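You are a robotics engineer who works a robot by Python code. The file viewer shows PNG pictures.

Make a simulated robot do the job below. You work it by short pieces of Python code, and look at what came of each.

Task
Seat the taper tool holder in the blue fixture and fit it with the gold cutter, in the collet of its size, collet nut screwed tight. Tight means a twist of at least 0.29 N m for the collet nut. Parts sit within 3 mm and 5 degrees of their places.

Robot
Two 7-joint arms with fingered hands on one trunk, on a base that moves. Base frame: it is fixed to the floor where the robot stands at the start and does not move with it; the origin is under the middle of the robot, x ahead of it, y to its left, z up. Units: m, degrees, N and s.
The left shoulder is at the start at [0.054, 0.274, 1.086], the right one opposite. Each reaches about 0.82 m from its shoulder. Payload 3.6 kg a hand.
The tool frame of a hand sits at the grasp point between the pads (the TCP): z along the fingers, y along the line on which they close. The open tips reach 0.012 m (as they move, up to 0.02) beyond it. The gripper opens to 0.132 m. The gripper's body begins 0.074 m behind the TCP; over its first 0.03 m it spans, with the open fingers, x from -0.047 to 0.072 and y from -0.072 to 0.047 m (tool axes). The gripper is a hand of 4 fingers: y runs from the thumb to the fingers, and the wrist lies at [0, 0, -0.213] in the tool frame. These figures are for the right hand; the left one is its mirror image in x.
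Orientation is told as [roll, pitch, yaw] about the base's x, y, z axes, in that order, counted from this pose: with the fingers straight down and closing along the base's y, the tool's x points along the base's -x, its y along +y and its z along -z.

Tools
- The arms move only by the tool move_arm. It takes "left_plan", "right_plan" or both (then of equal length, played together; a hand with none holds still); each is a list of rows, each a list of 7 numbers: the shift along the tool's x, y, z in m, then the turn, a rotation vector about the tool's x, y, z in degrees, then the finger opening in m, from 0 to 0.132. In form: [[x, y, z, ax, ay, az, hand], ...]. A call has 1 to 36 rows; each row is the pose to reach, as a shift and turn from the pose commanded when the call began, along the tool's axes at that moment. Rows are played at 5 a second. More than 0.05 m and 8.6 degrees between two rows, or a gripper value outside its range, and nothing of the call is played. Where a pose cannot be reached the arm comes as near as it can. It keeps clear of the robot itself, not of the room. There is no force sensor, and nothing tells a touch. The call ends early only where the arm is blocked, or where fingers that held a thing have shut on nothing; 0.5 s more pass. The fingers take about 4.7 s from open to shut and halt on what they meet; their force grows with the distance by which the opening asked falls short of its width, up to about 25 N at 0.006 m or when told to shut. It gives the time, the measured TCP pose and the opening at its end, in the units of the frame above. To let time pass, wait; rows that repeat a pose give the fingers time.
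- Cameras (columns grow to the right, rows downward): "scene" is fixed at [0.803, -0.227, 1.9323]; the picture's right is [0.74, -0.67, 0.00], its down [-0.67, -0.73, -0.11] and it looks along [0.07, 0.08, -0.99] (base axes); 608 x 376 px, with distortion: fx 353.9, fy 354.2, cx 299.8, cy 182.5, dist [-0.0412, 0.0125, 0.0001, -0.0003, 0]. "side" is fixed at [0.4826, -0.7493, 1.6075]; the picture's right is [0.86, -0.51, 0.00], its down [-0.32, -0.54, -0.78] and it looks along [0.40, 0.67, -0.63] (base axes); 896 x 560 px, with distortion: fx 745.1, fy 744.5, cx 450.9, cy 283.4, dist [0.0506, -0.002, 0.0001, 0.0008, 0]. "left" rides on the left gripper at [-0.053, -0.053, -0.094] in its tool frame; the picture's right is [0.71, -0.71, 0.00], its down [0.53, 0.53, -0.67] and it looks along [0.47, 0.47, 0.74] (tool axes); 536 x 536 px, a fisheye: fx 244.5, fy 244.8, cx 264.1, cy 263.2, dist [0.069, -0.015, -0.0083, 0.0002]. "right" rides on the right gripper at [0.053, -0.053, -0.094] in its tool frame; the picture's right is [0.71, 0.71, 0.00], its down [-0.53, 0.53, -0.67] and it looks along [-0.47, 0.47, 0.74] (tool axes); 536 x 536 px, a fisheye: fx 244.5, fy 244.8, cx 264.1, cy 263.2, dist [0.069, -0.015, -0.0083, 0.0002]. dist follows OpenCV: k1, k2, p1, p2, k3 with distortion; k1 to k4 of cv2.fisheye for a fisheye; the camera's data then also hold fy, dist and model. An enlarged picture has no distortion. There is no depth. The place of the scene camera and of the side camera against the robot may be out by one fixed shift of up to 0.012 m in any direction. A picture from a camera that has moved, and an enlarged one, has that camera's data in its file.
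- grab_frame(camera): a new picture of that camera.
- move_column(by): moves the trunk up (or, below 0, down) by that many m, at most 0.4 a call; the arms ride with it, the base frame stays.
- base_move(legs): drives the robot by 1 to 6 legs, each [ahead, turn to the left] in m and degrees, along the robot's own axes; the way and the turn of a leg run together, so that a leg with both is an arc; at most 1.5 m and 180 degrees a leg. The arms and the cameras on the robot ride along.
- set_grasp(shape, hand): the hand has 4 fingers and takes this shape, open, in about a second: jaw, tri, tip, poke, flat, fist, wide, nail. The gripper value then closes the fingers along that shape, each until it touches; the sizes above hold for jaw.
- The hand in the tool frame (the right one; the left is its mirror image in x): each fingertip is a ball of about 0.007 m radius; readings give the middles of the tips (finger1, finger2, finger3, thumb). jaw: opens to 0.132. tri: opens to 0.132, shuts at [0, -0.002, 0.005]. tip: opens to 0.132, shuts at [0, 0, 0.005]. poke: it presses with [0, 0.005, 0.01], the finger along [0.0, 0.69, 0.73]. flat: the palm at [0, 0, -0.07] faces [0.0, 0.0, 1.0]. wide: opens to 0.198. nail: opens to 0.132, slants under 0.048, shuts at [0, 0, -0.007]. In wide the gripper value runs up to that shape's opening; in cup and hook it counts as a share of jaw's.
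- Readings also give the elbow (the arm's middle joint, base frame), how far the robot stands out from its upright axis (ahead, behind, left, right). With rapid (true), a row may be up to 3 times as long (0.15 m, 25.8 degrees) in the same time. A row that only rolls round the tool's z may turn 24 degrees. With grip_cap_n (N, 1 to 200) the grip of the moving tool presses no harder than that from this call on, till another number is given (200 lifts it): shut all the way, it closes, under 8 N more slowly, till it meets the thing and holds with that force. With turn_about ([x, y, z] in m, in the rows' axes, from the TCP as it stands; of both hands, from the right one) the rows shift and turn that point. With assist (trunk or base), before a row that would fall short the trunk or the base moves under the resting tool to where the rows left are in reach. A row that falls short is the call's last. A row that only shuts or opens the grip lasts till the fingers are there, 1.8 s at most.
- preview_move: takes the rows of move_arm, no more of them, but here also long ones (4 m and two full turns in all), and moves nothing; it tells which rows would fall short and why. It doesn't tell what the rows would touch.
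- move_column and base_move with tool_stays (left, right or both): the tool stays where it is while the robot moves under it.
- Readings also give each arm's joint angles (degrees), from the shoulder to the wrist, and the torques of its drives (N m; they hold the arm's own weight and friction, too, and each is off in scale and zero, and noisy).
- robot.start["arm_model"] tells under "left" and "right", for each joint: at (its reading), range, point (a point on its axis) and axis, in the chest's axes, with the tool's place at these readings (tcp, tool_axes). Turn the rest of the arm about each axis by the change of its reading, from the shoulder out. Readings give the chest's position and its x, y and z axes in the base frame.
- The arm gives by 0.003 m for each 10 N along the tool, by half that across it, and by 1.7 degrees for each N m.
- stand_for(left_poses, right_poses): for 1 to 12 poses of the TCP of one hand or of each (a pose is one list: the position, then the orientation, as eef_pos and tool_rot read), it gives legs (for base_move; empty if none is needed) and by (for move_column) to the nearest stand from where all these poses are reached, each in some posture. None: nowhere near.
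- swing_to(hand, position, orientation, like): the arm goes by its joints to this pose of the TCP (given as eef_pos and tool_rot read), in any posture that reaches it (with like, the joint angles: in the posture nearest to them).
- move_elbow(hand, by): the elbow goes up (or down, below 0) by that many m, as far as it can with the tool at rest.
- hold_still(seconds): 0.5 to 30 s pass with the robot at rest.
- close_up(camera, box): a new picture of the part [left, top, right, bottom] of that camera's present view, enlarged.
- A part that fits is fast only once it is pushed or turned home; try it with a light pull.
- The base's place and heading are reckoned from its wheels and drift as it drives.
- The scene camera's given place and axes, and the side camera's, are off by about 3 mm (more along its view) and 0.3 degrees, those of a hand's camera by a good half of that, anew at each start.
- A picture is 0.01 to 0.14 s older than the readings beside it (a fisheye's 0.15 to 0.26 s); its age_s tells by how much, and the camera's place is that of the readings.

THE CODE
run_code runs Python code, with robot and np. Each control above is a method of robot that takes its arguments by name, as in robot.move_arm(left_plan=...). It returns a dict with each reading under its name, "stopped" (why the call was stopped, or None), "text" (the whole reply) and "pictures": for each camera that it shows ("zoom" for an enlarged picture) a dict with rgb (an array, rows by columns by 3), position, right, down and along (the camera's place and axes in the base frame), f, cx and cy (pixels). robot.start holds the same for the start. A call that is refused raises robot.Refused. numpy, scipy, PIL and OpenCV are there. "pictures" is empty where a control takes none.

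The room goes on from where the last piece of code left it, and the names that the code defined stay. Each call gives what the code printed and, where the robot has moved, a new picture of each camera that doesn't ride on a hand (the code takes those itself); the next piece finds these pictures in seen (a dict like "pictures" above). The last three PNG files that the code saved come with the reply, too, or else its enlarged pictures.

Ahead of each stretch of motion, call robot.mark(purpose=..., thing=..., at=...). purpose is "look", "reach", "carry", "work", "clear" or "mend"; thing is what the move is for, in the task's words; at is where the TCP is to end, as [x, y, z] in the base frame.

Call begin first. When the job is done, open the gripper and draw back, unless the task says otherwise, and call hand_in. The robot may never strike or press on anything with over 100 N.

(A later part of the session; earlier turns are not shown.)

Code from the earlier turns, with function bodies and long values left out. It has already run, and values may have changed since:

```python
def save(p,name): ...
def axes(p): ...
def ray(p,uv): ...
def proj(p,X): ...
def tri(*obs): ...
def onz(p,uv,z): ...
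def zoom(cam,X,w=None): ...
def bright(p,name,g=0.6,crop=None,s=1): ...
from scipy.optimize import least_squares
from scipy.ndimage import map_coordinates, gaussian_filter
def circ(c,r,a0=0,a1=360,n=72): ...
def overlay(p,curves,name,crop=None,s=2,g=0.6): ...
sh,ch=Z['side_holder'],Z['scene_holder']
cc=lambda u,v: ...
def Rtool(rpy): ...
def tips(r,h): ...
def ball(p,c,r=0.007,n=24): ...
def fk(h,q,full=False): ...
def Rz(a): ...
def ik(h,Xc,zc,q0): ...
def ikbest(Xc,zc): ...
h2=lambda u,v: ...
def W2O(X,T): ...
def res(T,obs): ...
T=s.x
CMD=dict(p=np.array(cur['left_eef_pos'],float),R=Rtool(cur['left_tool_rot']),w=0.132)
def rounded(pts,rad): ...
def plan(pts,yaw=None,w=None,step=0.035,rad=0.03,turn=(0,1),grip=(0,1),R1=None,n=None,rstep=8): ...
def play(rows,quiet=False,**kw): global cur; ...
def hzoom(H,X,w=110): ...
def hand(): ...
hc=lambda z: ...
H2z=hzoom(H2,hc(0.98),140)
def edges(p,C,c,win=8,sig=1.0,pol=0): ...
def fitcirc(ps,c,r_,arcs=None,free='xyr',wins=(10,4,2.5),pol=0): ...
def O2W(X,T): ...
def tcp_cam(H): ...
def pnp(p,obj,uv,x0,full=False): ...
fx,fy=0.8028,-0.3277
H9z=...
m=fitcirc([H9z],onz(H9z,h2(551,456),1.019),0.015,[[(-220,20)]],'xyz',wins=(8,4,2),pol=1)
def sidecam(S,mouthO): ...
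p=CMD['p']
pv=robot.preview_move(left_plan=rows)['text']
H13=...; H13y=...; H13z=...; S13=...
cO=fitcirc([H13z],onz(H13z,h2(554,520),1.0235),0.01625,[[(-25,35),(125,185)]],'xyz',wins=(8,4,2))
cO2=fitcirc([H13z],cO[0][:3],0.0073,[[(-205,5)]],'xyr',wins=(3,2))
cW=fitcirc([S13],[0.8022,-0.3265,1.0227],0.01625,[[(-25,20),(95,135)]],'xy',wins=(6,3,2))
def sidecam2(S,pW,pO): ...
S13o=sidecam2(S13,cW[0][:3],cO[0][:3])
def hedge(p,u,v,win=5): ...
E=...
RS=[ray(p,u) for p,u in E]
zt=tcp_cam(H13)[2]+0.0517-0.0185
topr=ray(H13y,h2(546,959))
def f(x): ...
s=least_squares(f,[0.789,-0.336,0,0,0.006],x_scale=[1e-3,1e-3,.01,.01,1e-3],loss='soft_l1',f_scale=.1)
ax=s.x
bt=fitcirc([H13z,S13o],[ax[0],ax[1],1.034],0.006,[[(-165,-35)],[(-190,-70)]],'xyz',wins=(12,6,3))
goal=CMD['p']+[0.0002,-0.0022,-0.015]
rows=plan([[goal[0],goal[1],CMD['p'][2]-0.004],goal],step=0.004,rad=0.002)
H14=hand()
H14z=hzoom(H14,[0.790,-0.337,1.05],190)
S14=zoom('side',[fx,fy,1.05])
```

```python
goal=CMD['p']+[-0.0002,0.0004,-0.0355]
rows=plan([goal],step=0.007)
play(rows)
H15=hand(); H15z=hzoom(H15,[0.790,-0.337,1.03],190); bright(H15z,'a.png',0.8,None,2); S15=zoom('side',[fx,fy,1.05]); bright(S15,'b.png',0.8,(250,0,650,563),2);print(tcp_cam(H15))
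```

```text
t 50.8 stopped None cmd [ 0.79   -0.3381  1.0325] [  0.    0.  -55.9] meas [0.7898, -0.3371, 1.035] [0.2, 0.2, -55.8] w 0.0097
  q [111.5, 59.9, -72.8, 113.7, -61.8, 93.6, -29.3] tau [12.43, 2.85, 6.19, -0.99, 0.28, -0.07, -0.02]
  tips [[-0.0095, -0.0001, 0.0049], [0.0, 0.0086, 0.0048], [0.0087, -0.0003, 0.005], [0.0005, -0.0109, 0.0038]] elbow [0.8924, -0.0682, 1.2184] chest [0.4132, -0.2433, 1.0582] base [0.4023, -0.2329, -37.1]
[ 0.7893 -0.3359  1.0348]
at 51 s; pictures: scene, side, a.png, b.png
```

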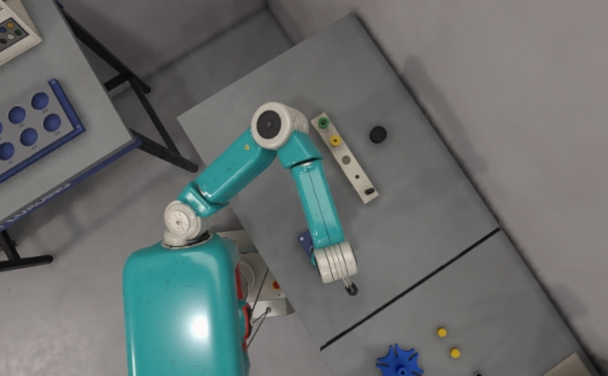

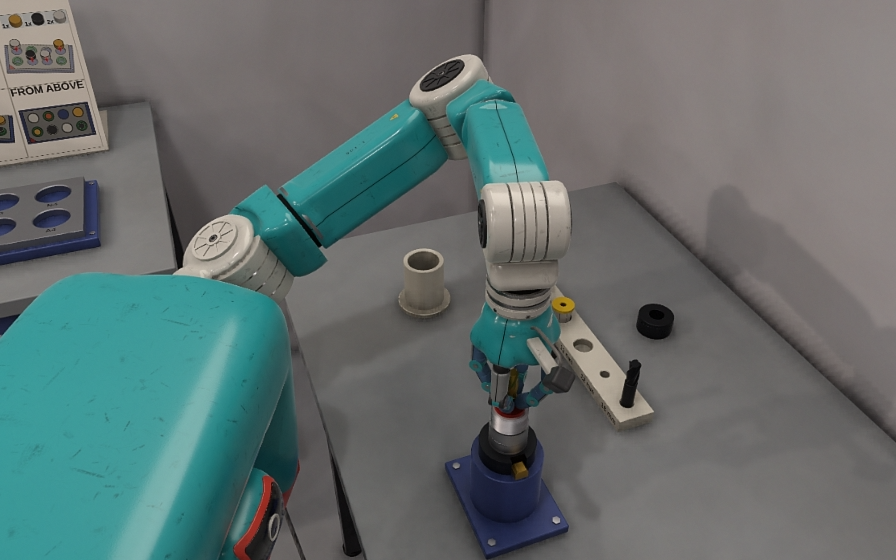

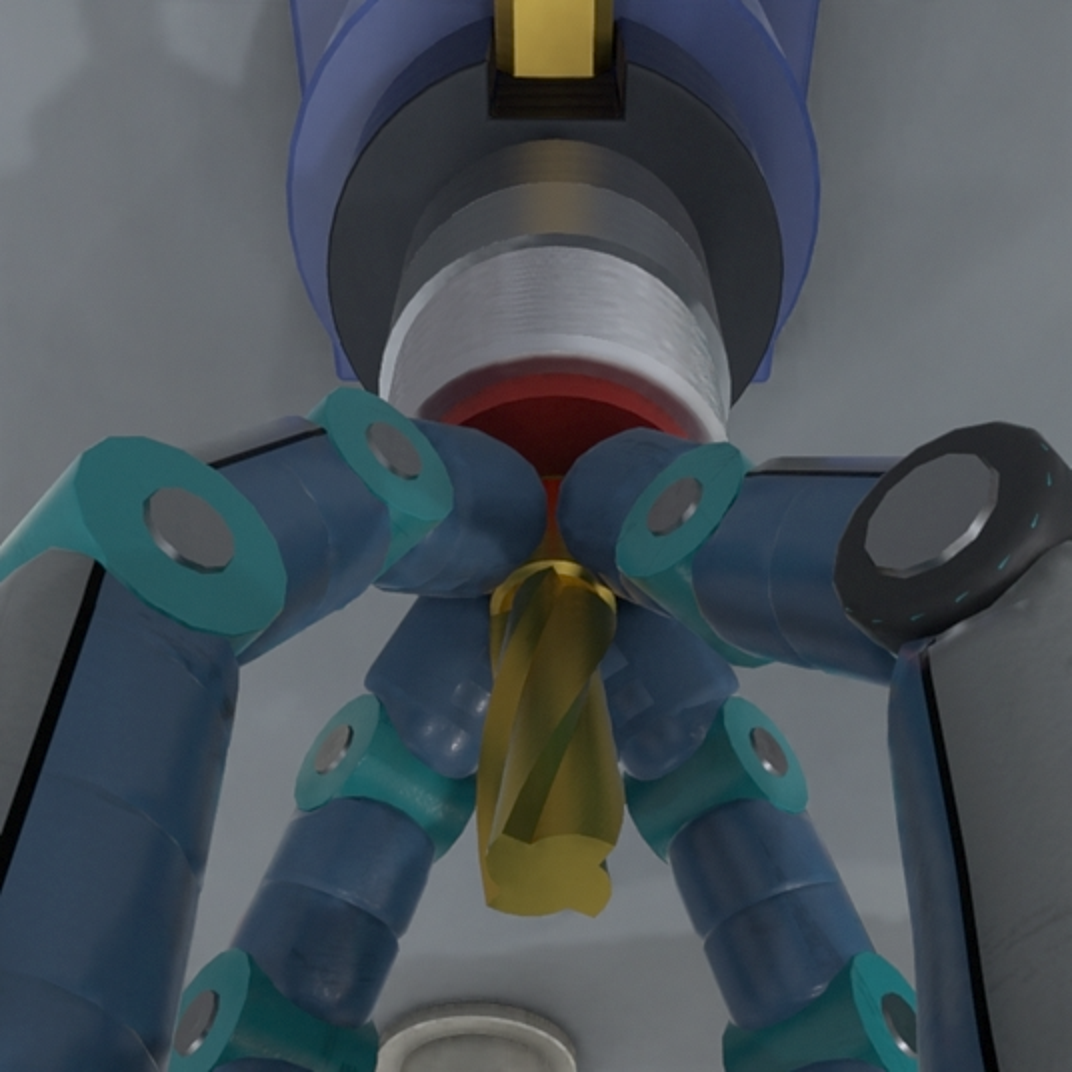

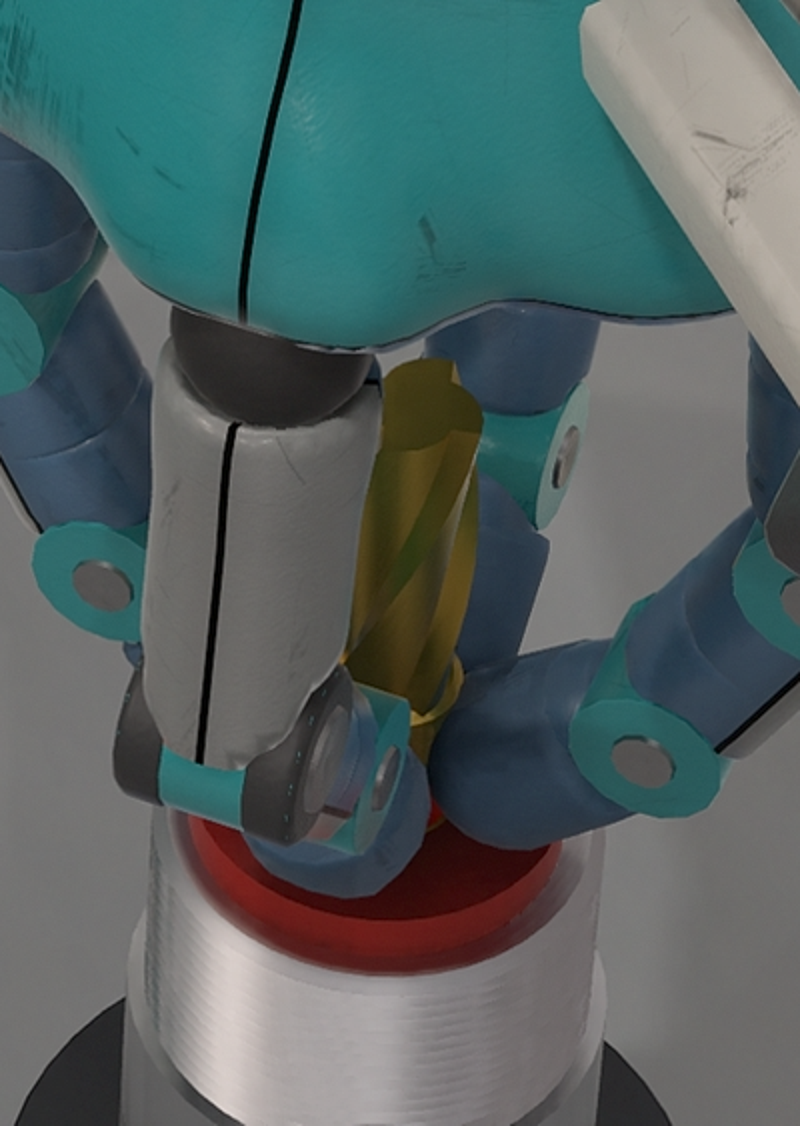

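```python
CUTCMD=CMD['p'].copy()
robot.mark(purpose='clear',thing='gold cutter',at=[0.790,-0.338,1.11])
play([[0,0,0,0,0,0,0.032]],True)
robot.mark(purpose='reach',thing='collet nut',at=[1.149,-0.209,0.879])
rows=plan([[0.790,-0.338,1.125],[0.87,-0.31,1.115],[1.149,-0.209,0.995],[1.149,-0.209,0.912]],yaw=40,w=0.074,step=0.038,rad=[0.035,0.04,0.05],grip=(0,0.6),turn=(0.12,0.95))
pv=robot.preview_move(left_plan=rows)['text'];print(len(rows),pv)
if pv.startswith('every'):
    play(rows)
    H16=hand(); H16z=hzoom(H16,[1.147,-0.209,0.88],140); bright(H16z,'a.png',0.6,None,2); S16=zoom('side',[1.159,-0.1927,0.89],200); bright(S16,'b.png',0.8);print(tcp_cam(H16))
    Sa=zoom('side',[fx,fy,1.03]);Sb=zoom('scene',[fx,fy,1.03]);overlay(Sa,[circ([0.8028,-0.3268,z],0.006,n=16) for z in [1.0655]],'c.png',(250,0,650,563),2,0.8)
```

```text
t 52.3 stopped None cmd [ 0.79   -0.3381  1.0325] [  0.    0.  -55.9] meas [0.7894, -0.3368, 1.0338] [0.1, 0.0, -55.9] w 0.0347
  q [111.4, 59.8, -72.8, 113.8, -61.9, 93.5, -29.2] tau [13.0, 2.83, 6.34, -1.18, 0.22, -0.11, -0.02]
19 every row is in reach
left fingertips at the last pose, as now bent (base frame): [[1.166, -0.193, 0.909], [1.133, -0.19, 0.909], [1.13, -0.224, 0.909], [1.163, -0.226, 0.909]]
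t 56.5 stopped None cmd [ 1.149 -0.209  0.912] [ 0.  0. 40.] meas [1.149, -0.2075, 0.9125] [0.1, 0.1, 40.1] w 0.0739
  q [93.1, 65.4, -90.3, 54.3, -72.8, 86.8, -6.2] tau [15.63, 5.03, 5.78, 0.07, 0.19, -0.14, 0.02]
  tips [[-0.0434, 0.0, 0.0048], [0.0001, 0.0438, 0.0047], [0.0432, -0.0001, 0.0048], [0.0009, -0.0442, 0.0052]] elbow [0.917, -0.0285, 1.1364] chest [0.4149, -0.2425, 1.0583] base [0.4023, -0.2329, -37.1]
[ 1.1491 -0.2077  0.9127]
at 57 s; pictures: scene, side, a.png, b.png, c.png
```

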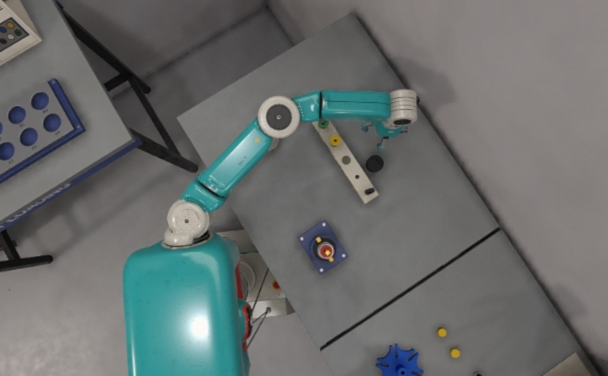

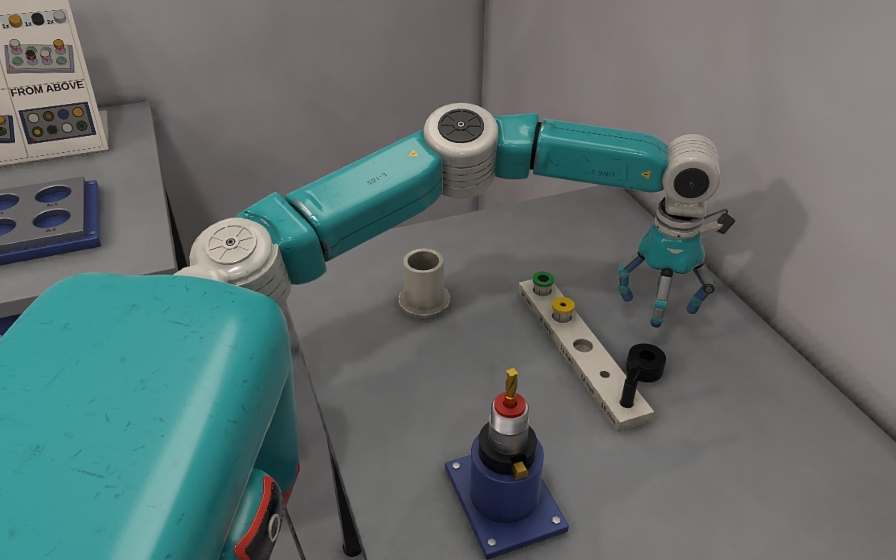

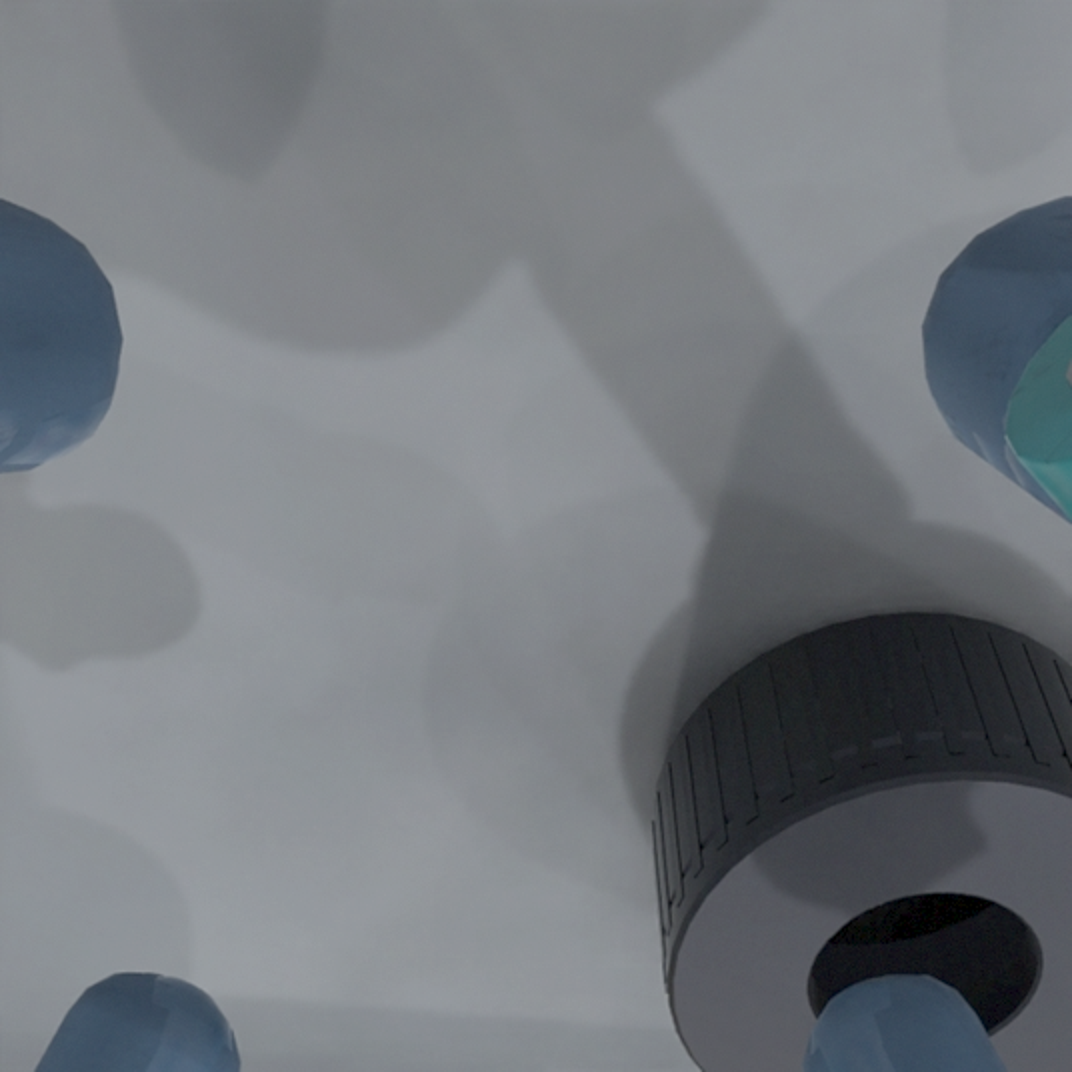

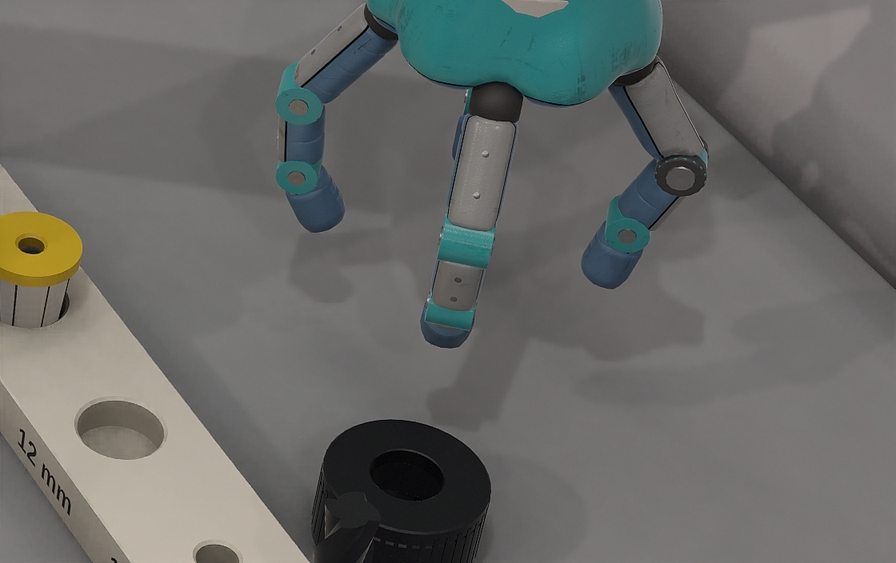

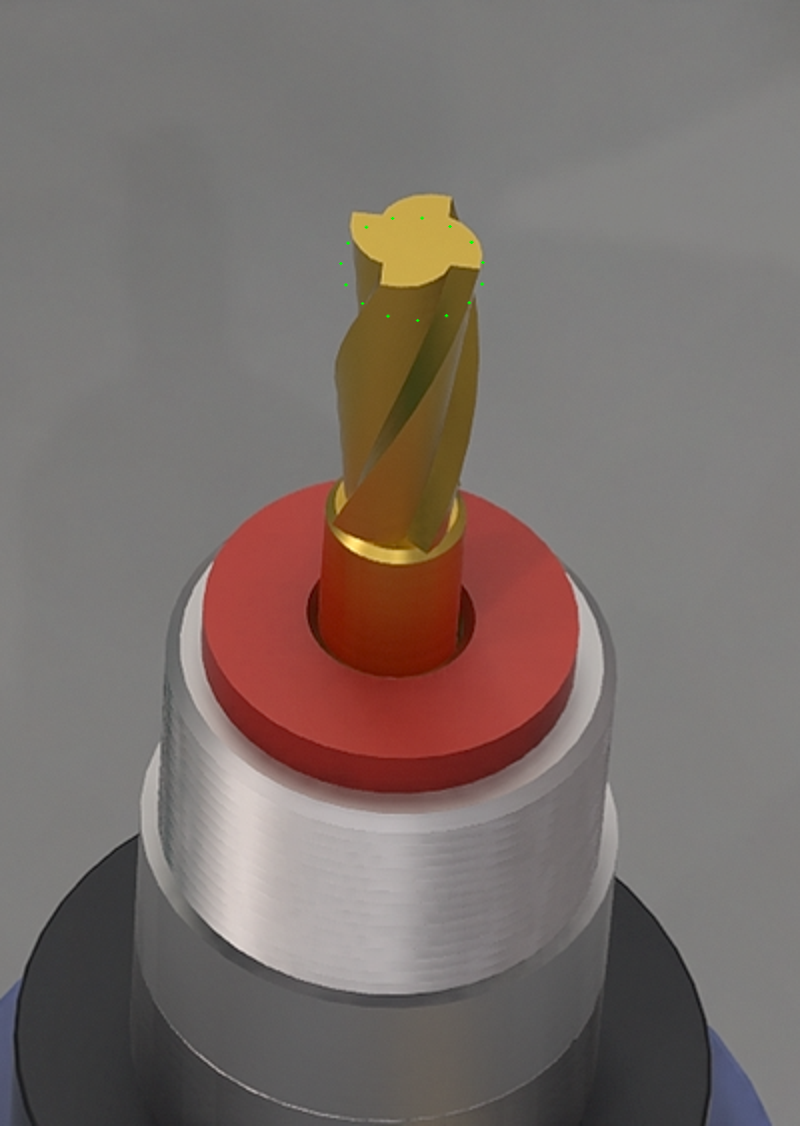

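```python
Sn=zoom('scene',[1.09,-0.25,0.885]);Sm=zoom('side',[1.09,-0.25,0.885])
n0=onz(S16,(407,474),0.886);print(n0)
nW=fitcirc([Sm,Sn],n0,0.0245,[[(-10,130)],[(-60,60)]],'xy',wins=(6,3,2));print('nut W',nW)
print('nut O',onz(H16z,h2(925,971),0.8862))
print('cutter top now',[ (z,np.linalg.norm(onz(Sa,(250+h2(416.5,241)[0],h2(416.5,241)[1]),z)[:2]-[0.8028,-0.3268]).round(4)) for z in [1.067,1.068,1.069,1.070]])
print('cutter top held',[ (z,np.linalg.norm(onz(S15,(250+h2(418,405)[0],h2(418,405)[1]),z)[:2]-[0.8028,-0.3268]).round(4)) for z in [1.067,1.068,1.069,1.070]])
print('floor H9',fitcirc([H9z],[m[0][0],m[0][1],1.019-0.038],0.0114,[[(15,145)]],'zr',wins=(3,2)), m[0])
m2=fitcirc([H2z],onz(H2z,h2(566,750),1.0145),0.015,None,'xyz',wins=(8,4,2),pol=1)
print('floor H2',fitcirc([H2z],m2[0][:3]-[0,0,0.038],0.0114,[[(90,175)]],'z',wins=(8,4,2)), m2[0])
print('floor scene',fitcirc([ch],[0.8963,0.0316,1.0137-0.037],0.0113,[[(-10,150)]],'zr',wins=(3,2)))
overlay(Sn,[circ(nW[0][:3],0.0245),circ(nW[0][:3],0.011,n=24)],'a.png',None,2,0.6)
bright(H16,'b.png',0.8,None,2)
```

```text
[ 1.0893 -0.2511  0.886 ]
nut W (array([ 1.0888, -0.2509,  0.886 ,  0.0245]), 0.144)
nut O [ 1.1021 -0.2438  0.8862]
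cutter top now [(1.067, np.float64(0.0017)), (1.068, np.float64(0.0008)), (1.069, np.float64(0.0003)), (1.07, np.float64(0.0013))]
cutter top held [(1.067, np.float64(0.002)), (1.068, np.float64(0.0015)), (1.069, np.float64(0.0015)), (1.07, np.float64(0.002))]
floor H9 (array([ 0.7898, -0.3376,  0.9821,  0.011 ]), 0.004) [ 0.7898 -0.3376  1.019   0.015 ]
floor H2 (array([0.8876, 0.0229, 0.9727, 0.0114]), 0.05) [0.8876 0.0229 1.0096 0.015 ]
floor scene (array([0.8963, 0.0316, 0.9776, 0.011 ]), 0.014)
at 57 s; pictures: a.png, b.png
```

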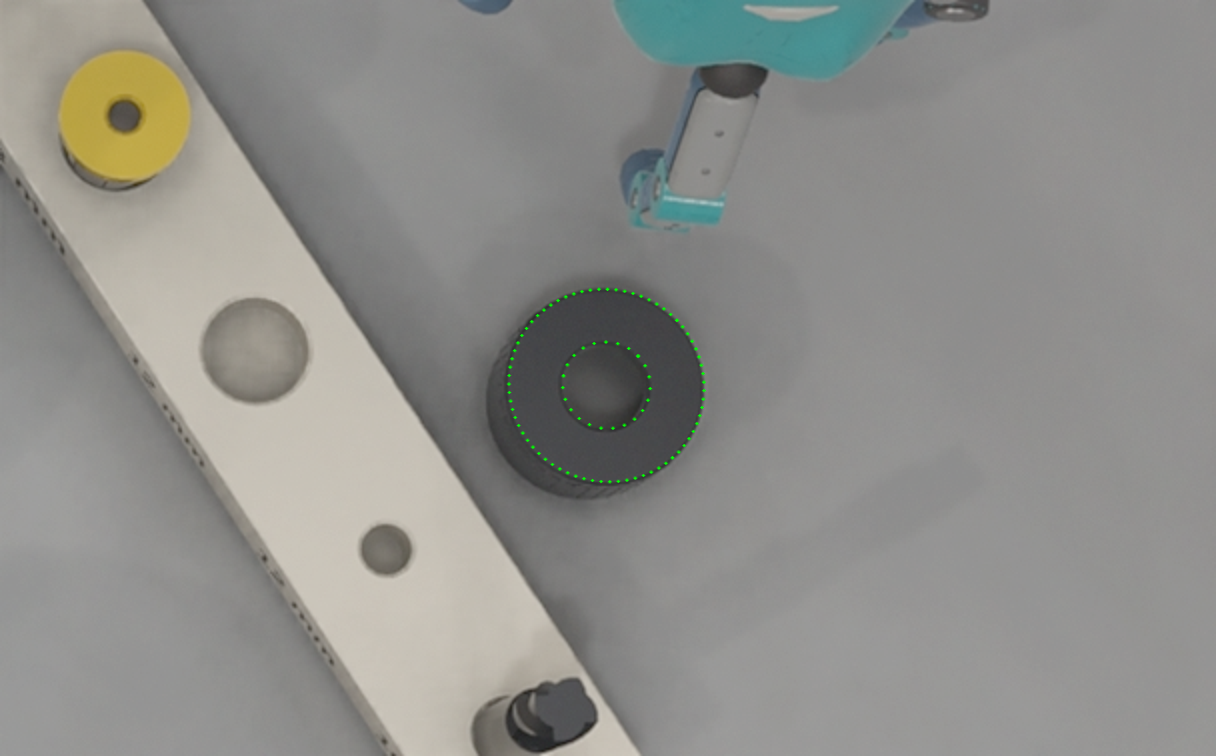

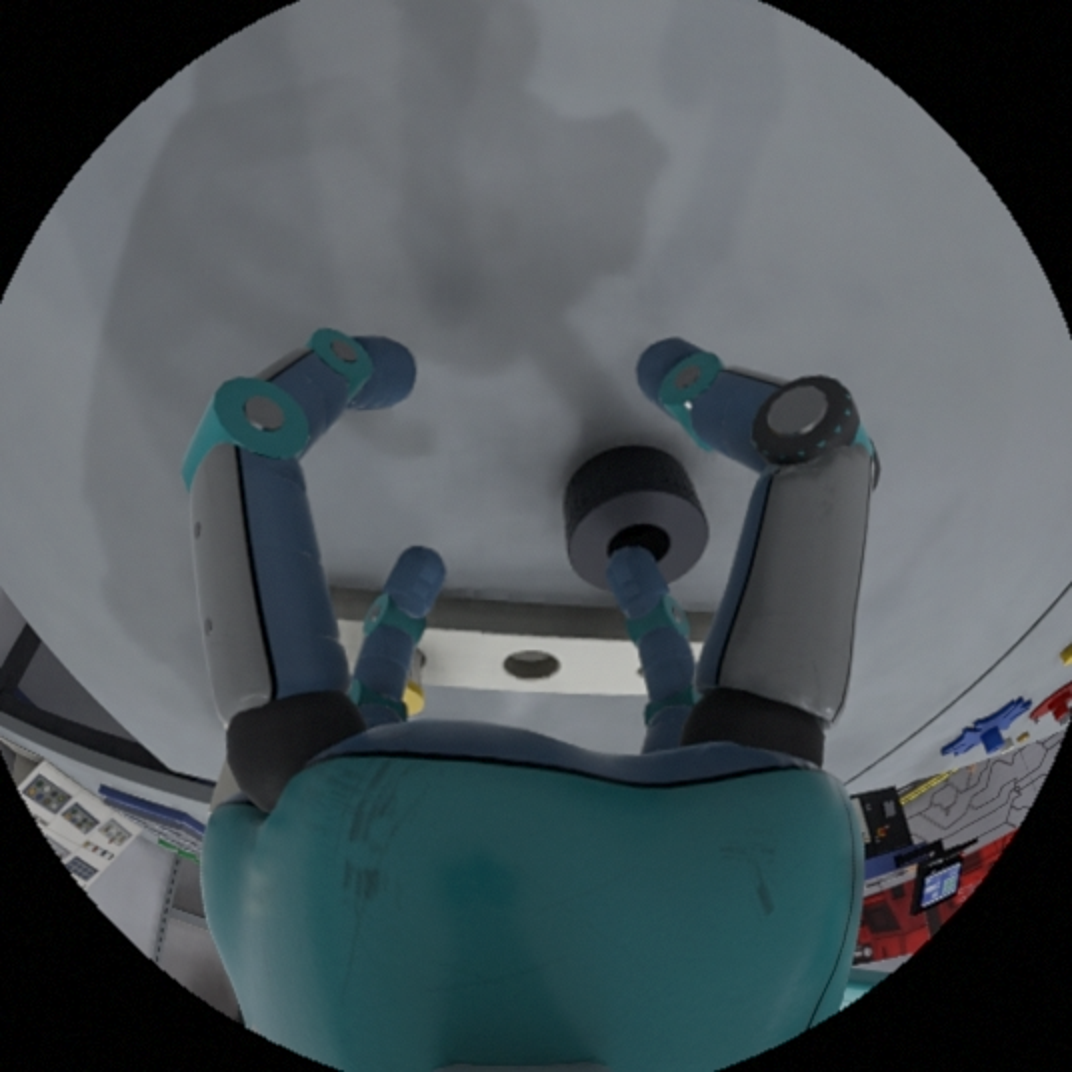

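```python
cur=robot.hold_still(seconds=0.5)
Sn=zoom('scene',[1.09,-0.25,0.885]);Sm=zoom('side',[1.09,-0.25,0.885])
nW=fitcirc([Sm,Sn],nW[0][:3],0.0245,[[(-10,130)],[(-60,60)]],'xy',wins=(6,3,2));print('nut W',nW)
nO=np.array([1.0080,-0.2593,0.0002])+Rz(T[3])@(nW[0][:3]-[1.0215,-0.2443,0]);print(nO)
H17=hand();H17z=hzoom(H17,nO,130);overlay(H17z,[circ(nO,0.0245),circ(nO-[0,0,0.025],0.025)],'a.png',None,2,0.6)
overlay(Sn,[circ(nW[0][:3],0.0245),circ(nW[0][:3],0.011,n=24)],'b.png',None,2,0.6);print(tcp_cam(H17))
```

```text
nut W (array([ 1.0888, -0.2509,  0.886 ,  0.0245]), 0.12)
[ 1.0752 -0.2672  0.8862]
[ 1.1491 -0.2077  0.913 ]
at 57 s; pictures: scene, side, a.png, b.png
```

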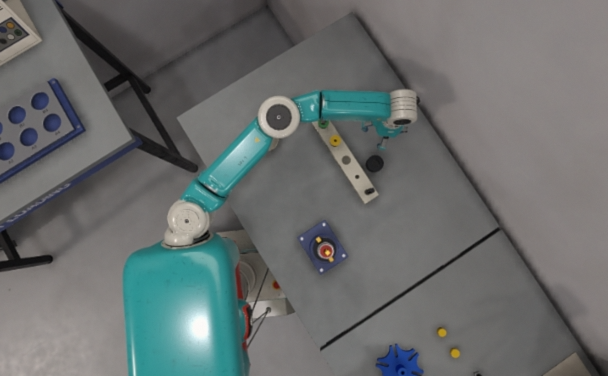

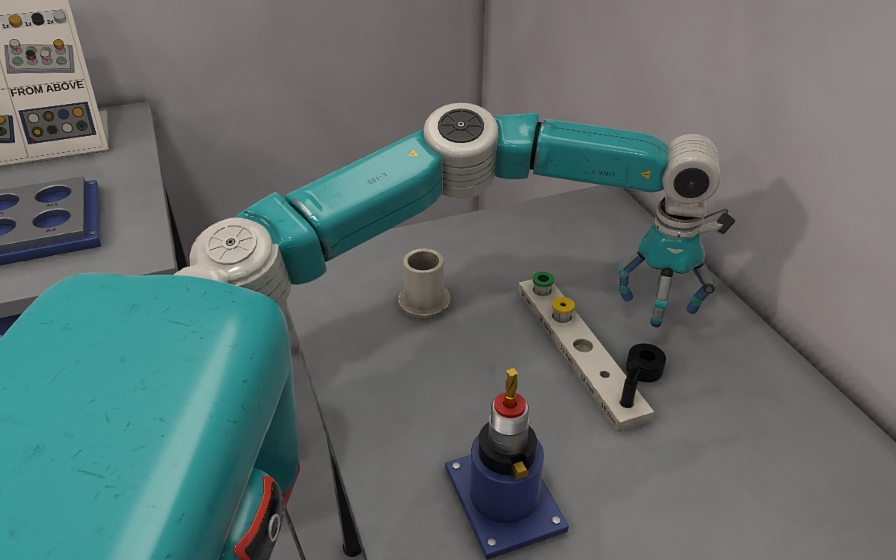

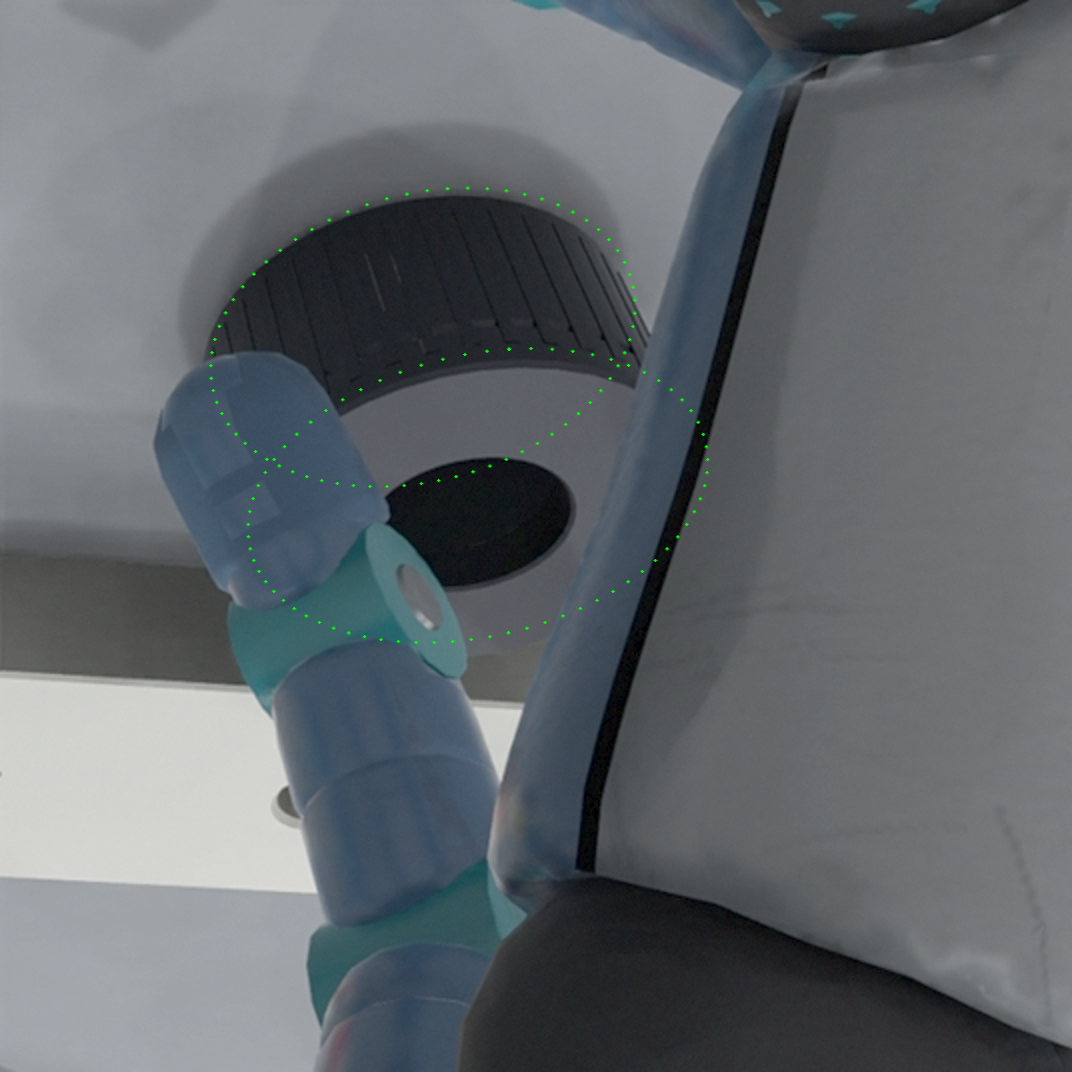

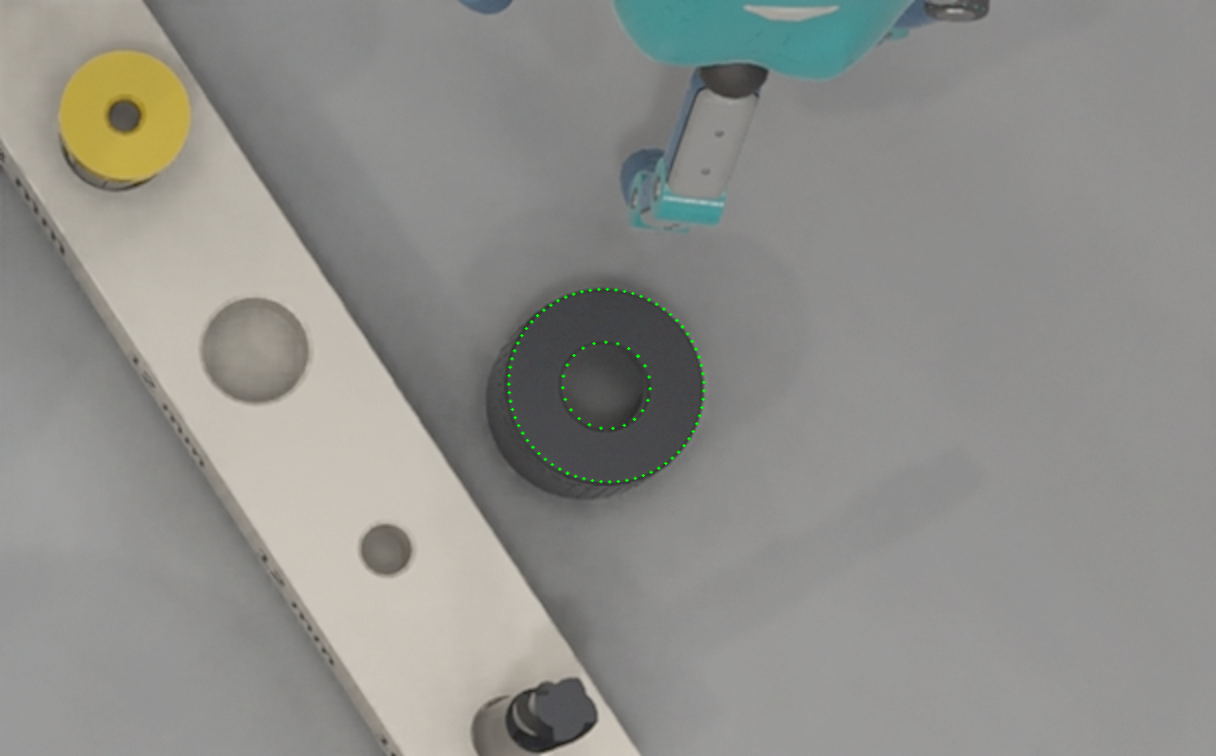

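```python
robot.mark(purpose='reach',thing='collet nut',at=[1.075,-0.268,0.879])
rows=plan([[1.075,-0.268,0.915],[1.075,-0.268,0.903]],yaw=34,w=0.062,step=0.025,rad=0.01,grip=(0,0.7))
pv=robot.preview_move(left_plan=rows)['text'];print(len(rows),pv)
if pv.startswith('every'):
    play(rows)
    H18=hand(); H18z=hzoom(H18,nO,150); print(tcp_cam(H18))
    nf=fitcirc([H18z],nO,0.0247,[[(80,100),(150,190),(240,260)]],'xy',wins=(20,8,3));print(nf)
    nf2=fitcirc([H18z],nf[0][:3],0.0247,[[(80,100),(150,190),(240,260)]],'xyz',wins=(3,2));print(nf2)
    overlay(H18z,[circ(nf[0][:3],0.0247),circ(nf[0][:3],0.011),circ(nf[0][:3]-[0,0,0.025],0.025)],'a.png',None,2,0.6)
    S18=zoom('side',[1.07,-0.26,0.9],200); overlay(S18,[ball(S18,X-np.array(cur['left_eef_pos'])+tcp_cam(H18)-nf[0][:3]+nW[0][:3]) for X in tips(cur,'left')],'b.png',None,1.3,0.8)
```

```text
6 every row is in reach
left fingertips at the last pose, as now bent (base frame): [[1.11, -0.243, 0.9], [1.049, -0.231, 0.9], [1.038, -0.292, 0.9], [1.099, -0.304, 0.9]]
t 58.7 stopped None cmd [ 1.075 -0.268  0.903] [ 0.  0. 34.] meas [1.0722, -0.2677, 0.905] [0.1, 0.2, 34.2] w 0.0608
  q [94.7, 66.8, -89.1, 75.1, -74.4, 83.9, 7.5] tau [14.9, 4.75, 6.77, -0.08, 0.27, -0.18, -0.07]
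  tips [[-0.0383, -0.0005, 0.0062], [0.0003, 0.0386, 0.0051], [0.0363, -0.0005, 0.0047], [0.0003, -0.0378, 0.0066]] elbow [0.9201, -0.0254, 1.1434] chest [0.415, -0.2425, 1.0583] base [0.4023, -0.2329, -37.1]
[ 1.0738 -0.2656  0.9061]
(array([ 1.0737, -0.266 ,  0.8862,  0.0247]), 0.028)
(array([ 1.0739, -0.2661,  0.8864,  0.0247]), 0.027)
at 59 s; pictures: scene, side, a.png, b.png
```

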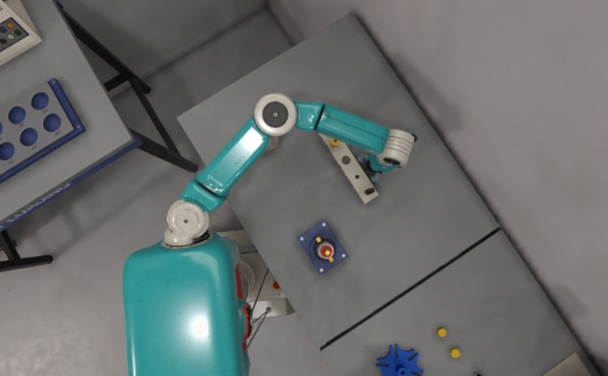

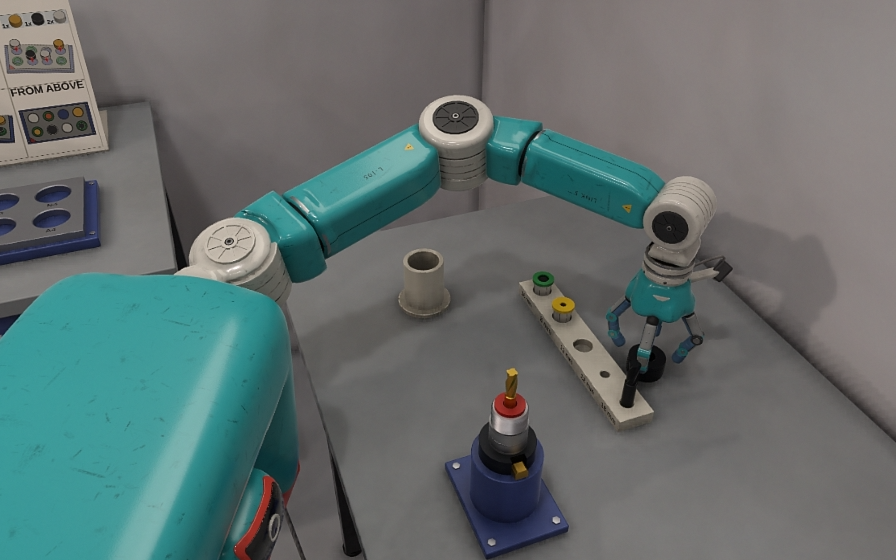

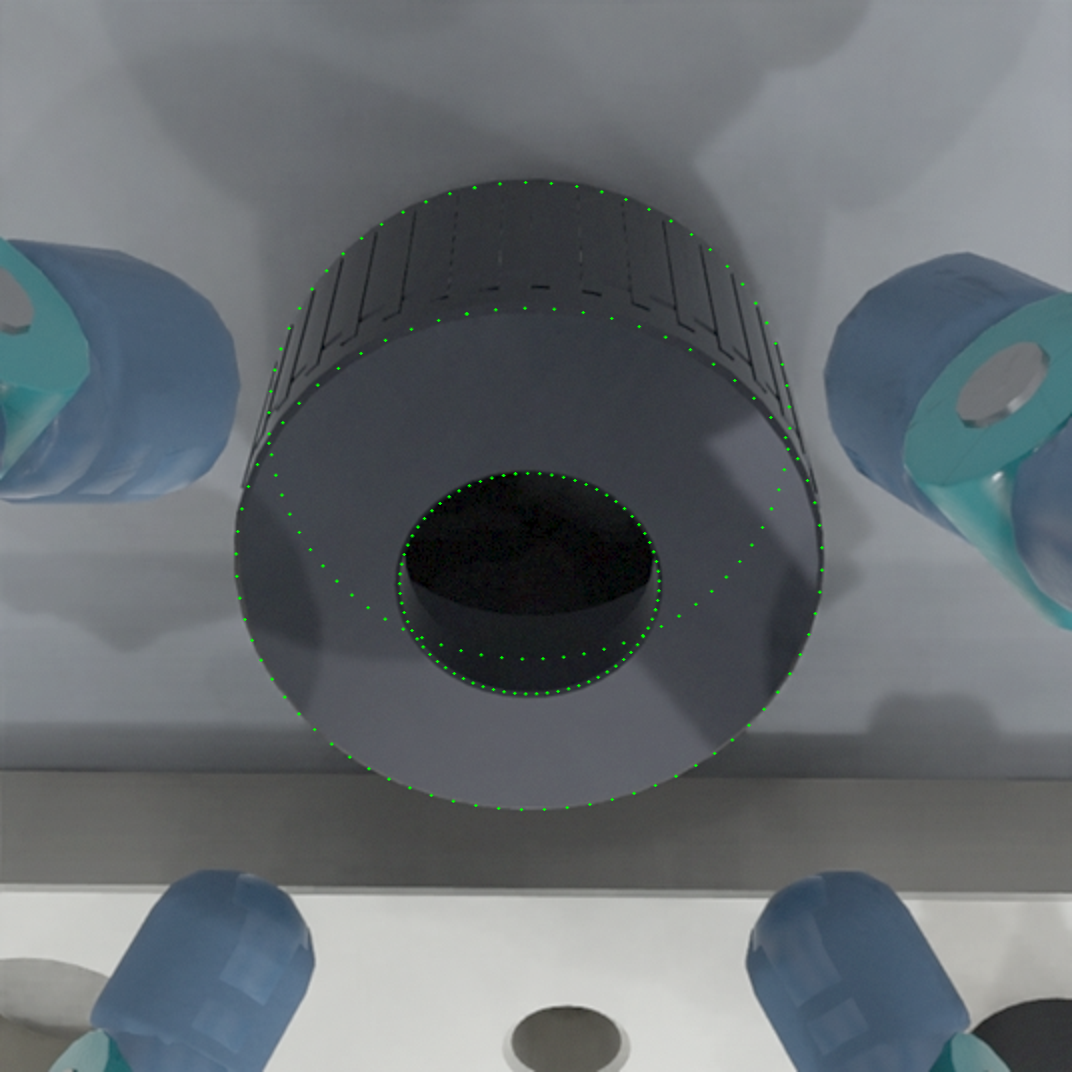

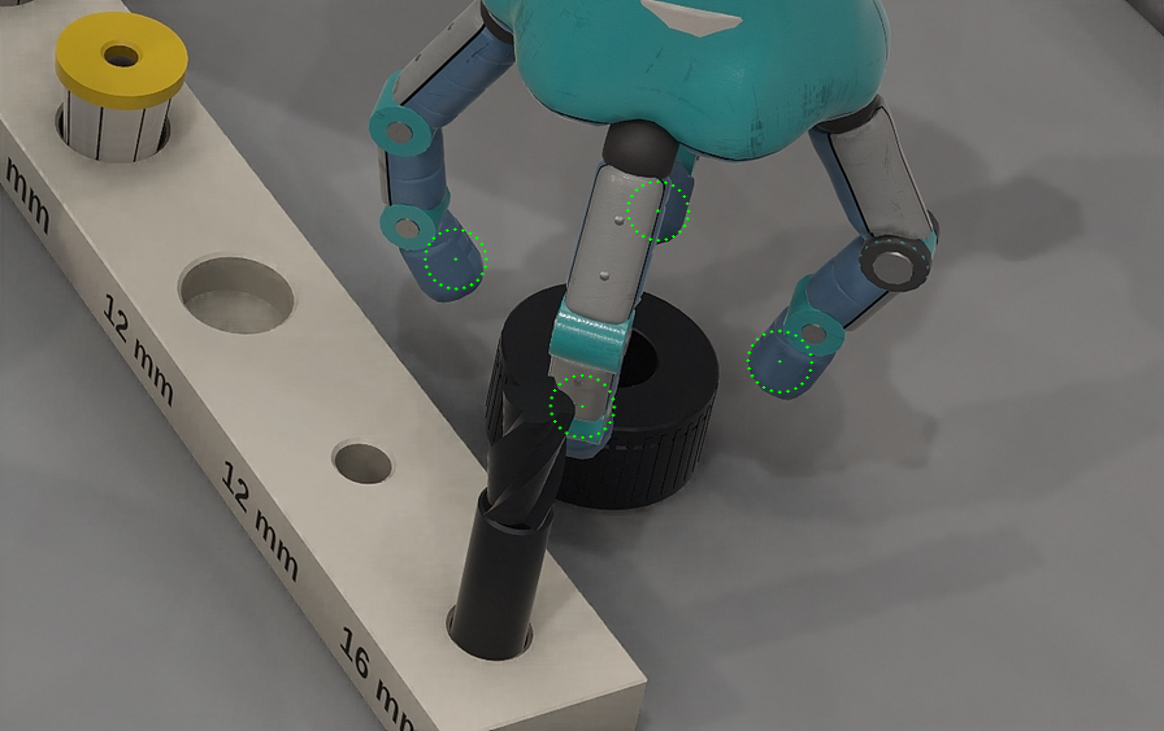

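```python
goal=CMD['p']+[0.0003,0,-0.0245]
rows=plan([goal],step=0.009)
rows+=[rows[-1][:6]+[0.038]]*2
play(rows,grip_cap_n=200)
H19=hand(); H19z=hzoom(H19,nO,180); print(tcp_cam(H19))
nf=fitcirc([H19z],nf[0][:3],0.0247,[[(75,95),(155,185),(243,263)]],'xyz',wins=(12,6,3));print(nf,CMD['R'].T@(nf[0][:3]-tcp_cam(H19)))
overlay(H19z,[circ(nf[0][:3],0.0247),circ(nf[0][:3],0.011),circ(nf[0][:3]-[0,0,0.025],0.025)],'a.png',None,2,0.6)
bright(zoom('side',[1.07,-0.26,0.9],200),'b.png',0.8)
```

```text
t 60.8 stopped None cmd [ 1.0753 -0.268   0.8785] [ 0.  0. 34.] meas [1.0749, -0.2673, 0.88] [0.1, 0.2, 34.2] w 0.0448
  q [92.2, 66.0, -89.5, 75.2, -75.3, 81.1, 7.6] tau [15.92, 5.23, 7.07, -0.3, 0.18, -0.1, -0.01]
  tips [[-0.0278, 0.0003, 0.0045], [0.0, 0.0282, 0.0041], [0.0267, 0.0003, 0.004], [0.0001, -0.0271, 0.004]] elbow [0.9197, -0.0259, 1.1338] chest [0.415, -0.2426, 1.0583] base [0.4023, -0.2329, -37.1]
[ 1.075  -0.2678  0.8792]
(array([ 1.0743, -0.2672,  0.8881,  0.0247]), 0.044) [ 0.0003  0.0009 -0.0089]
at 61 s; pictures: scene, side, a.png, b.png
```

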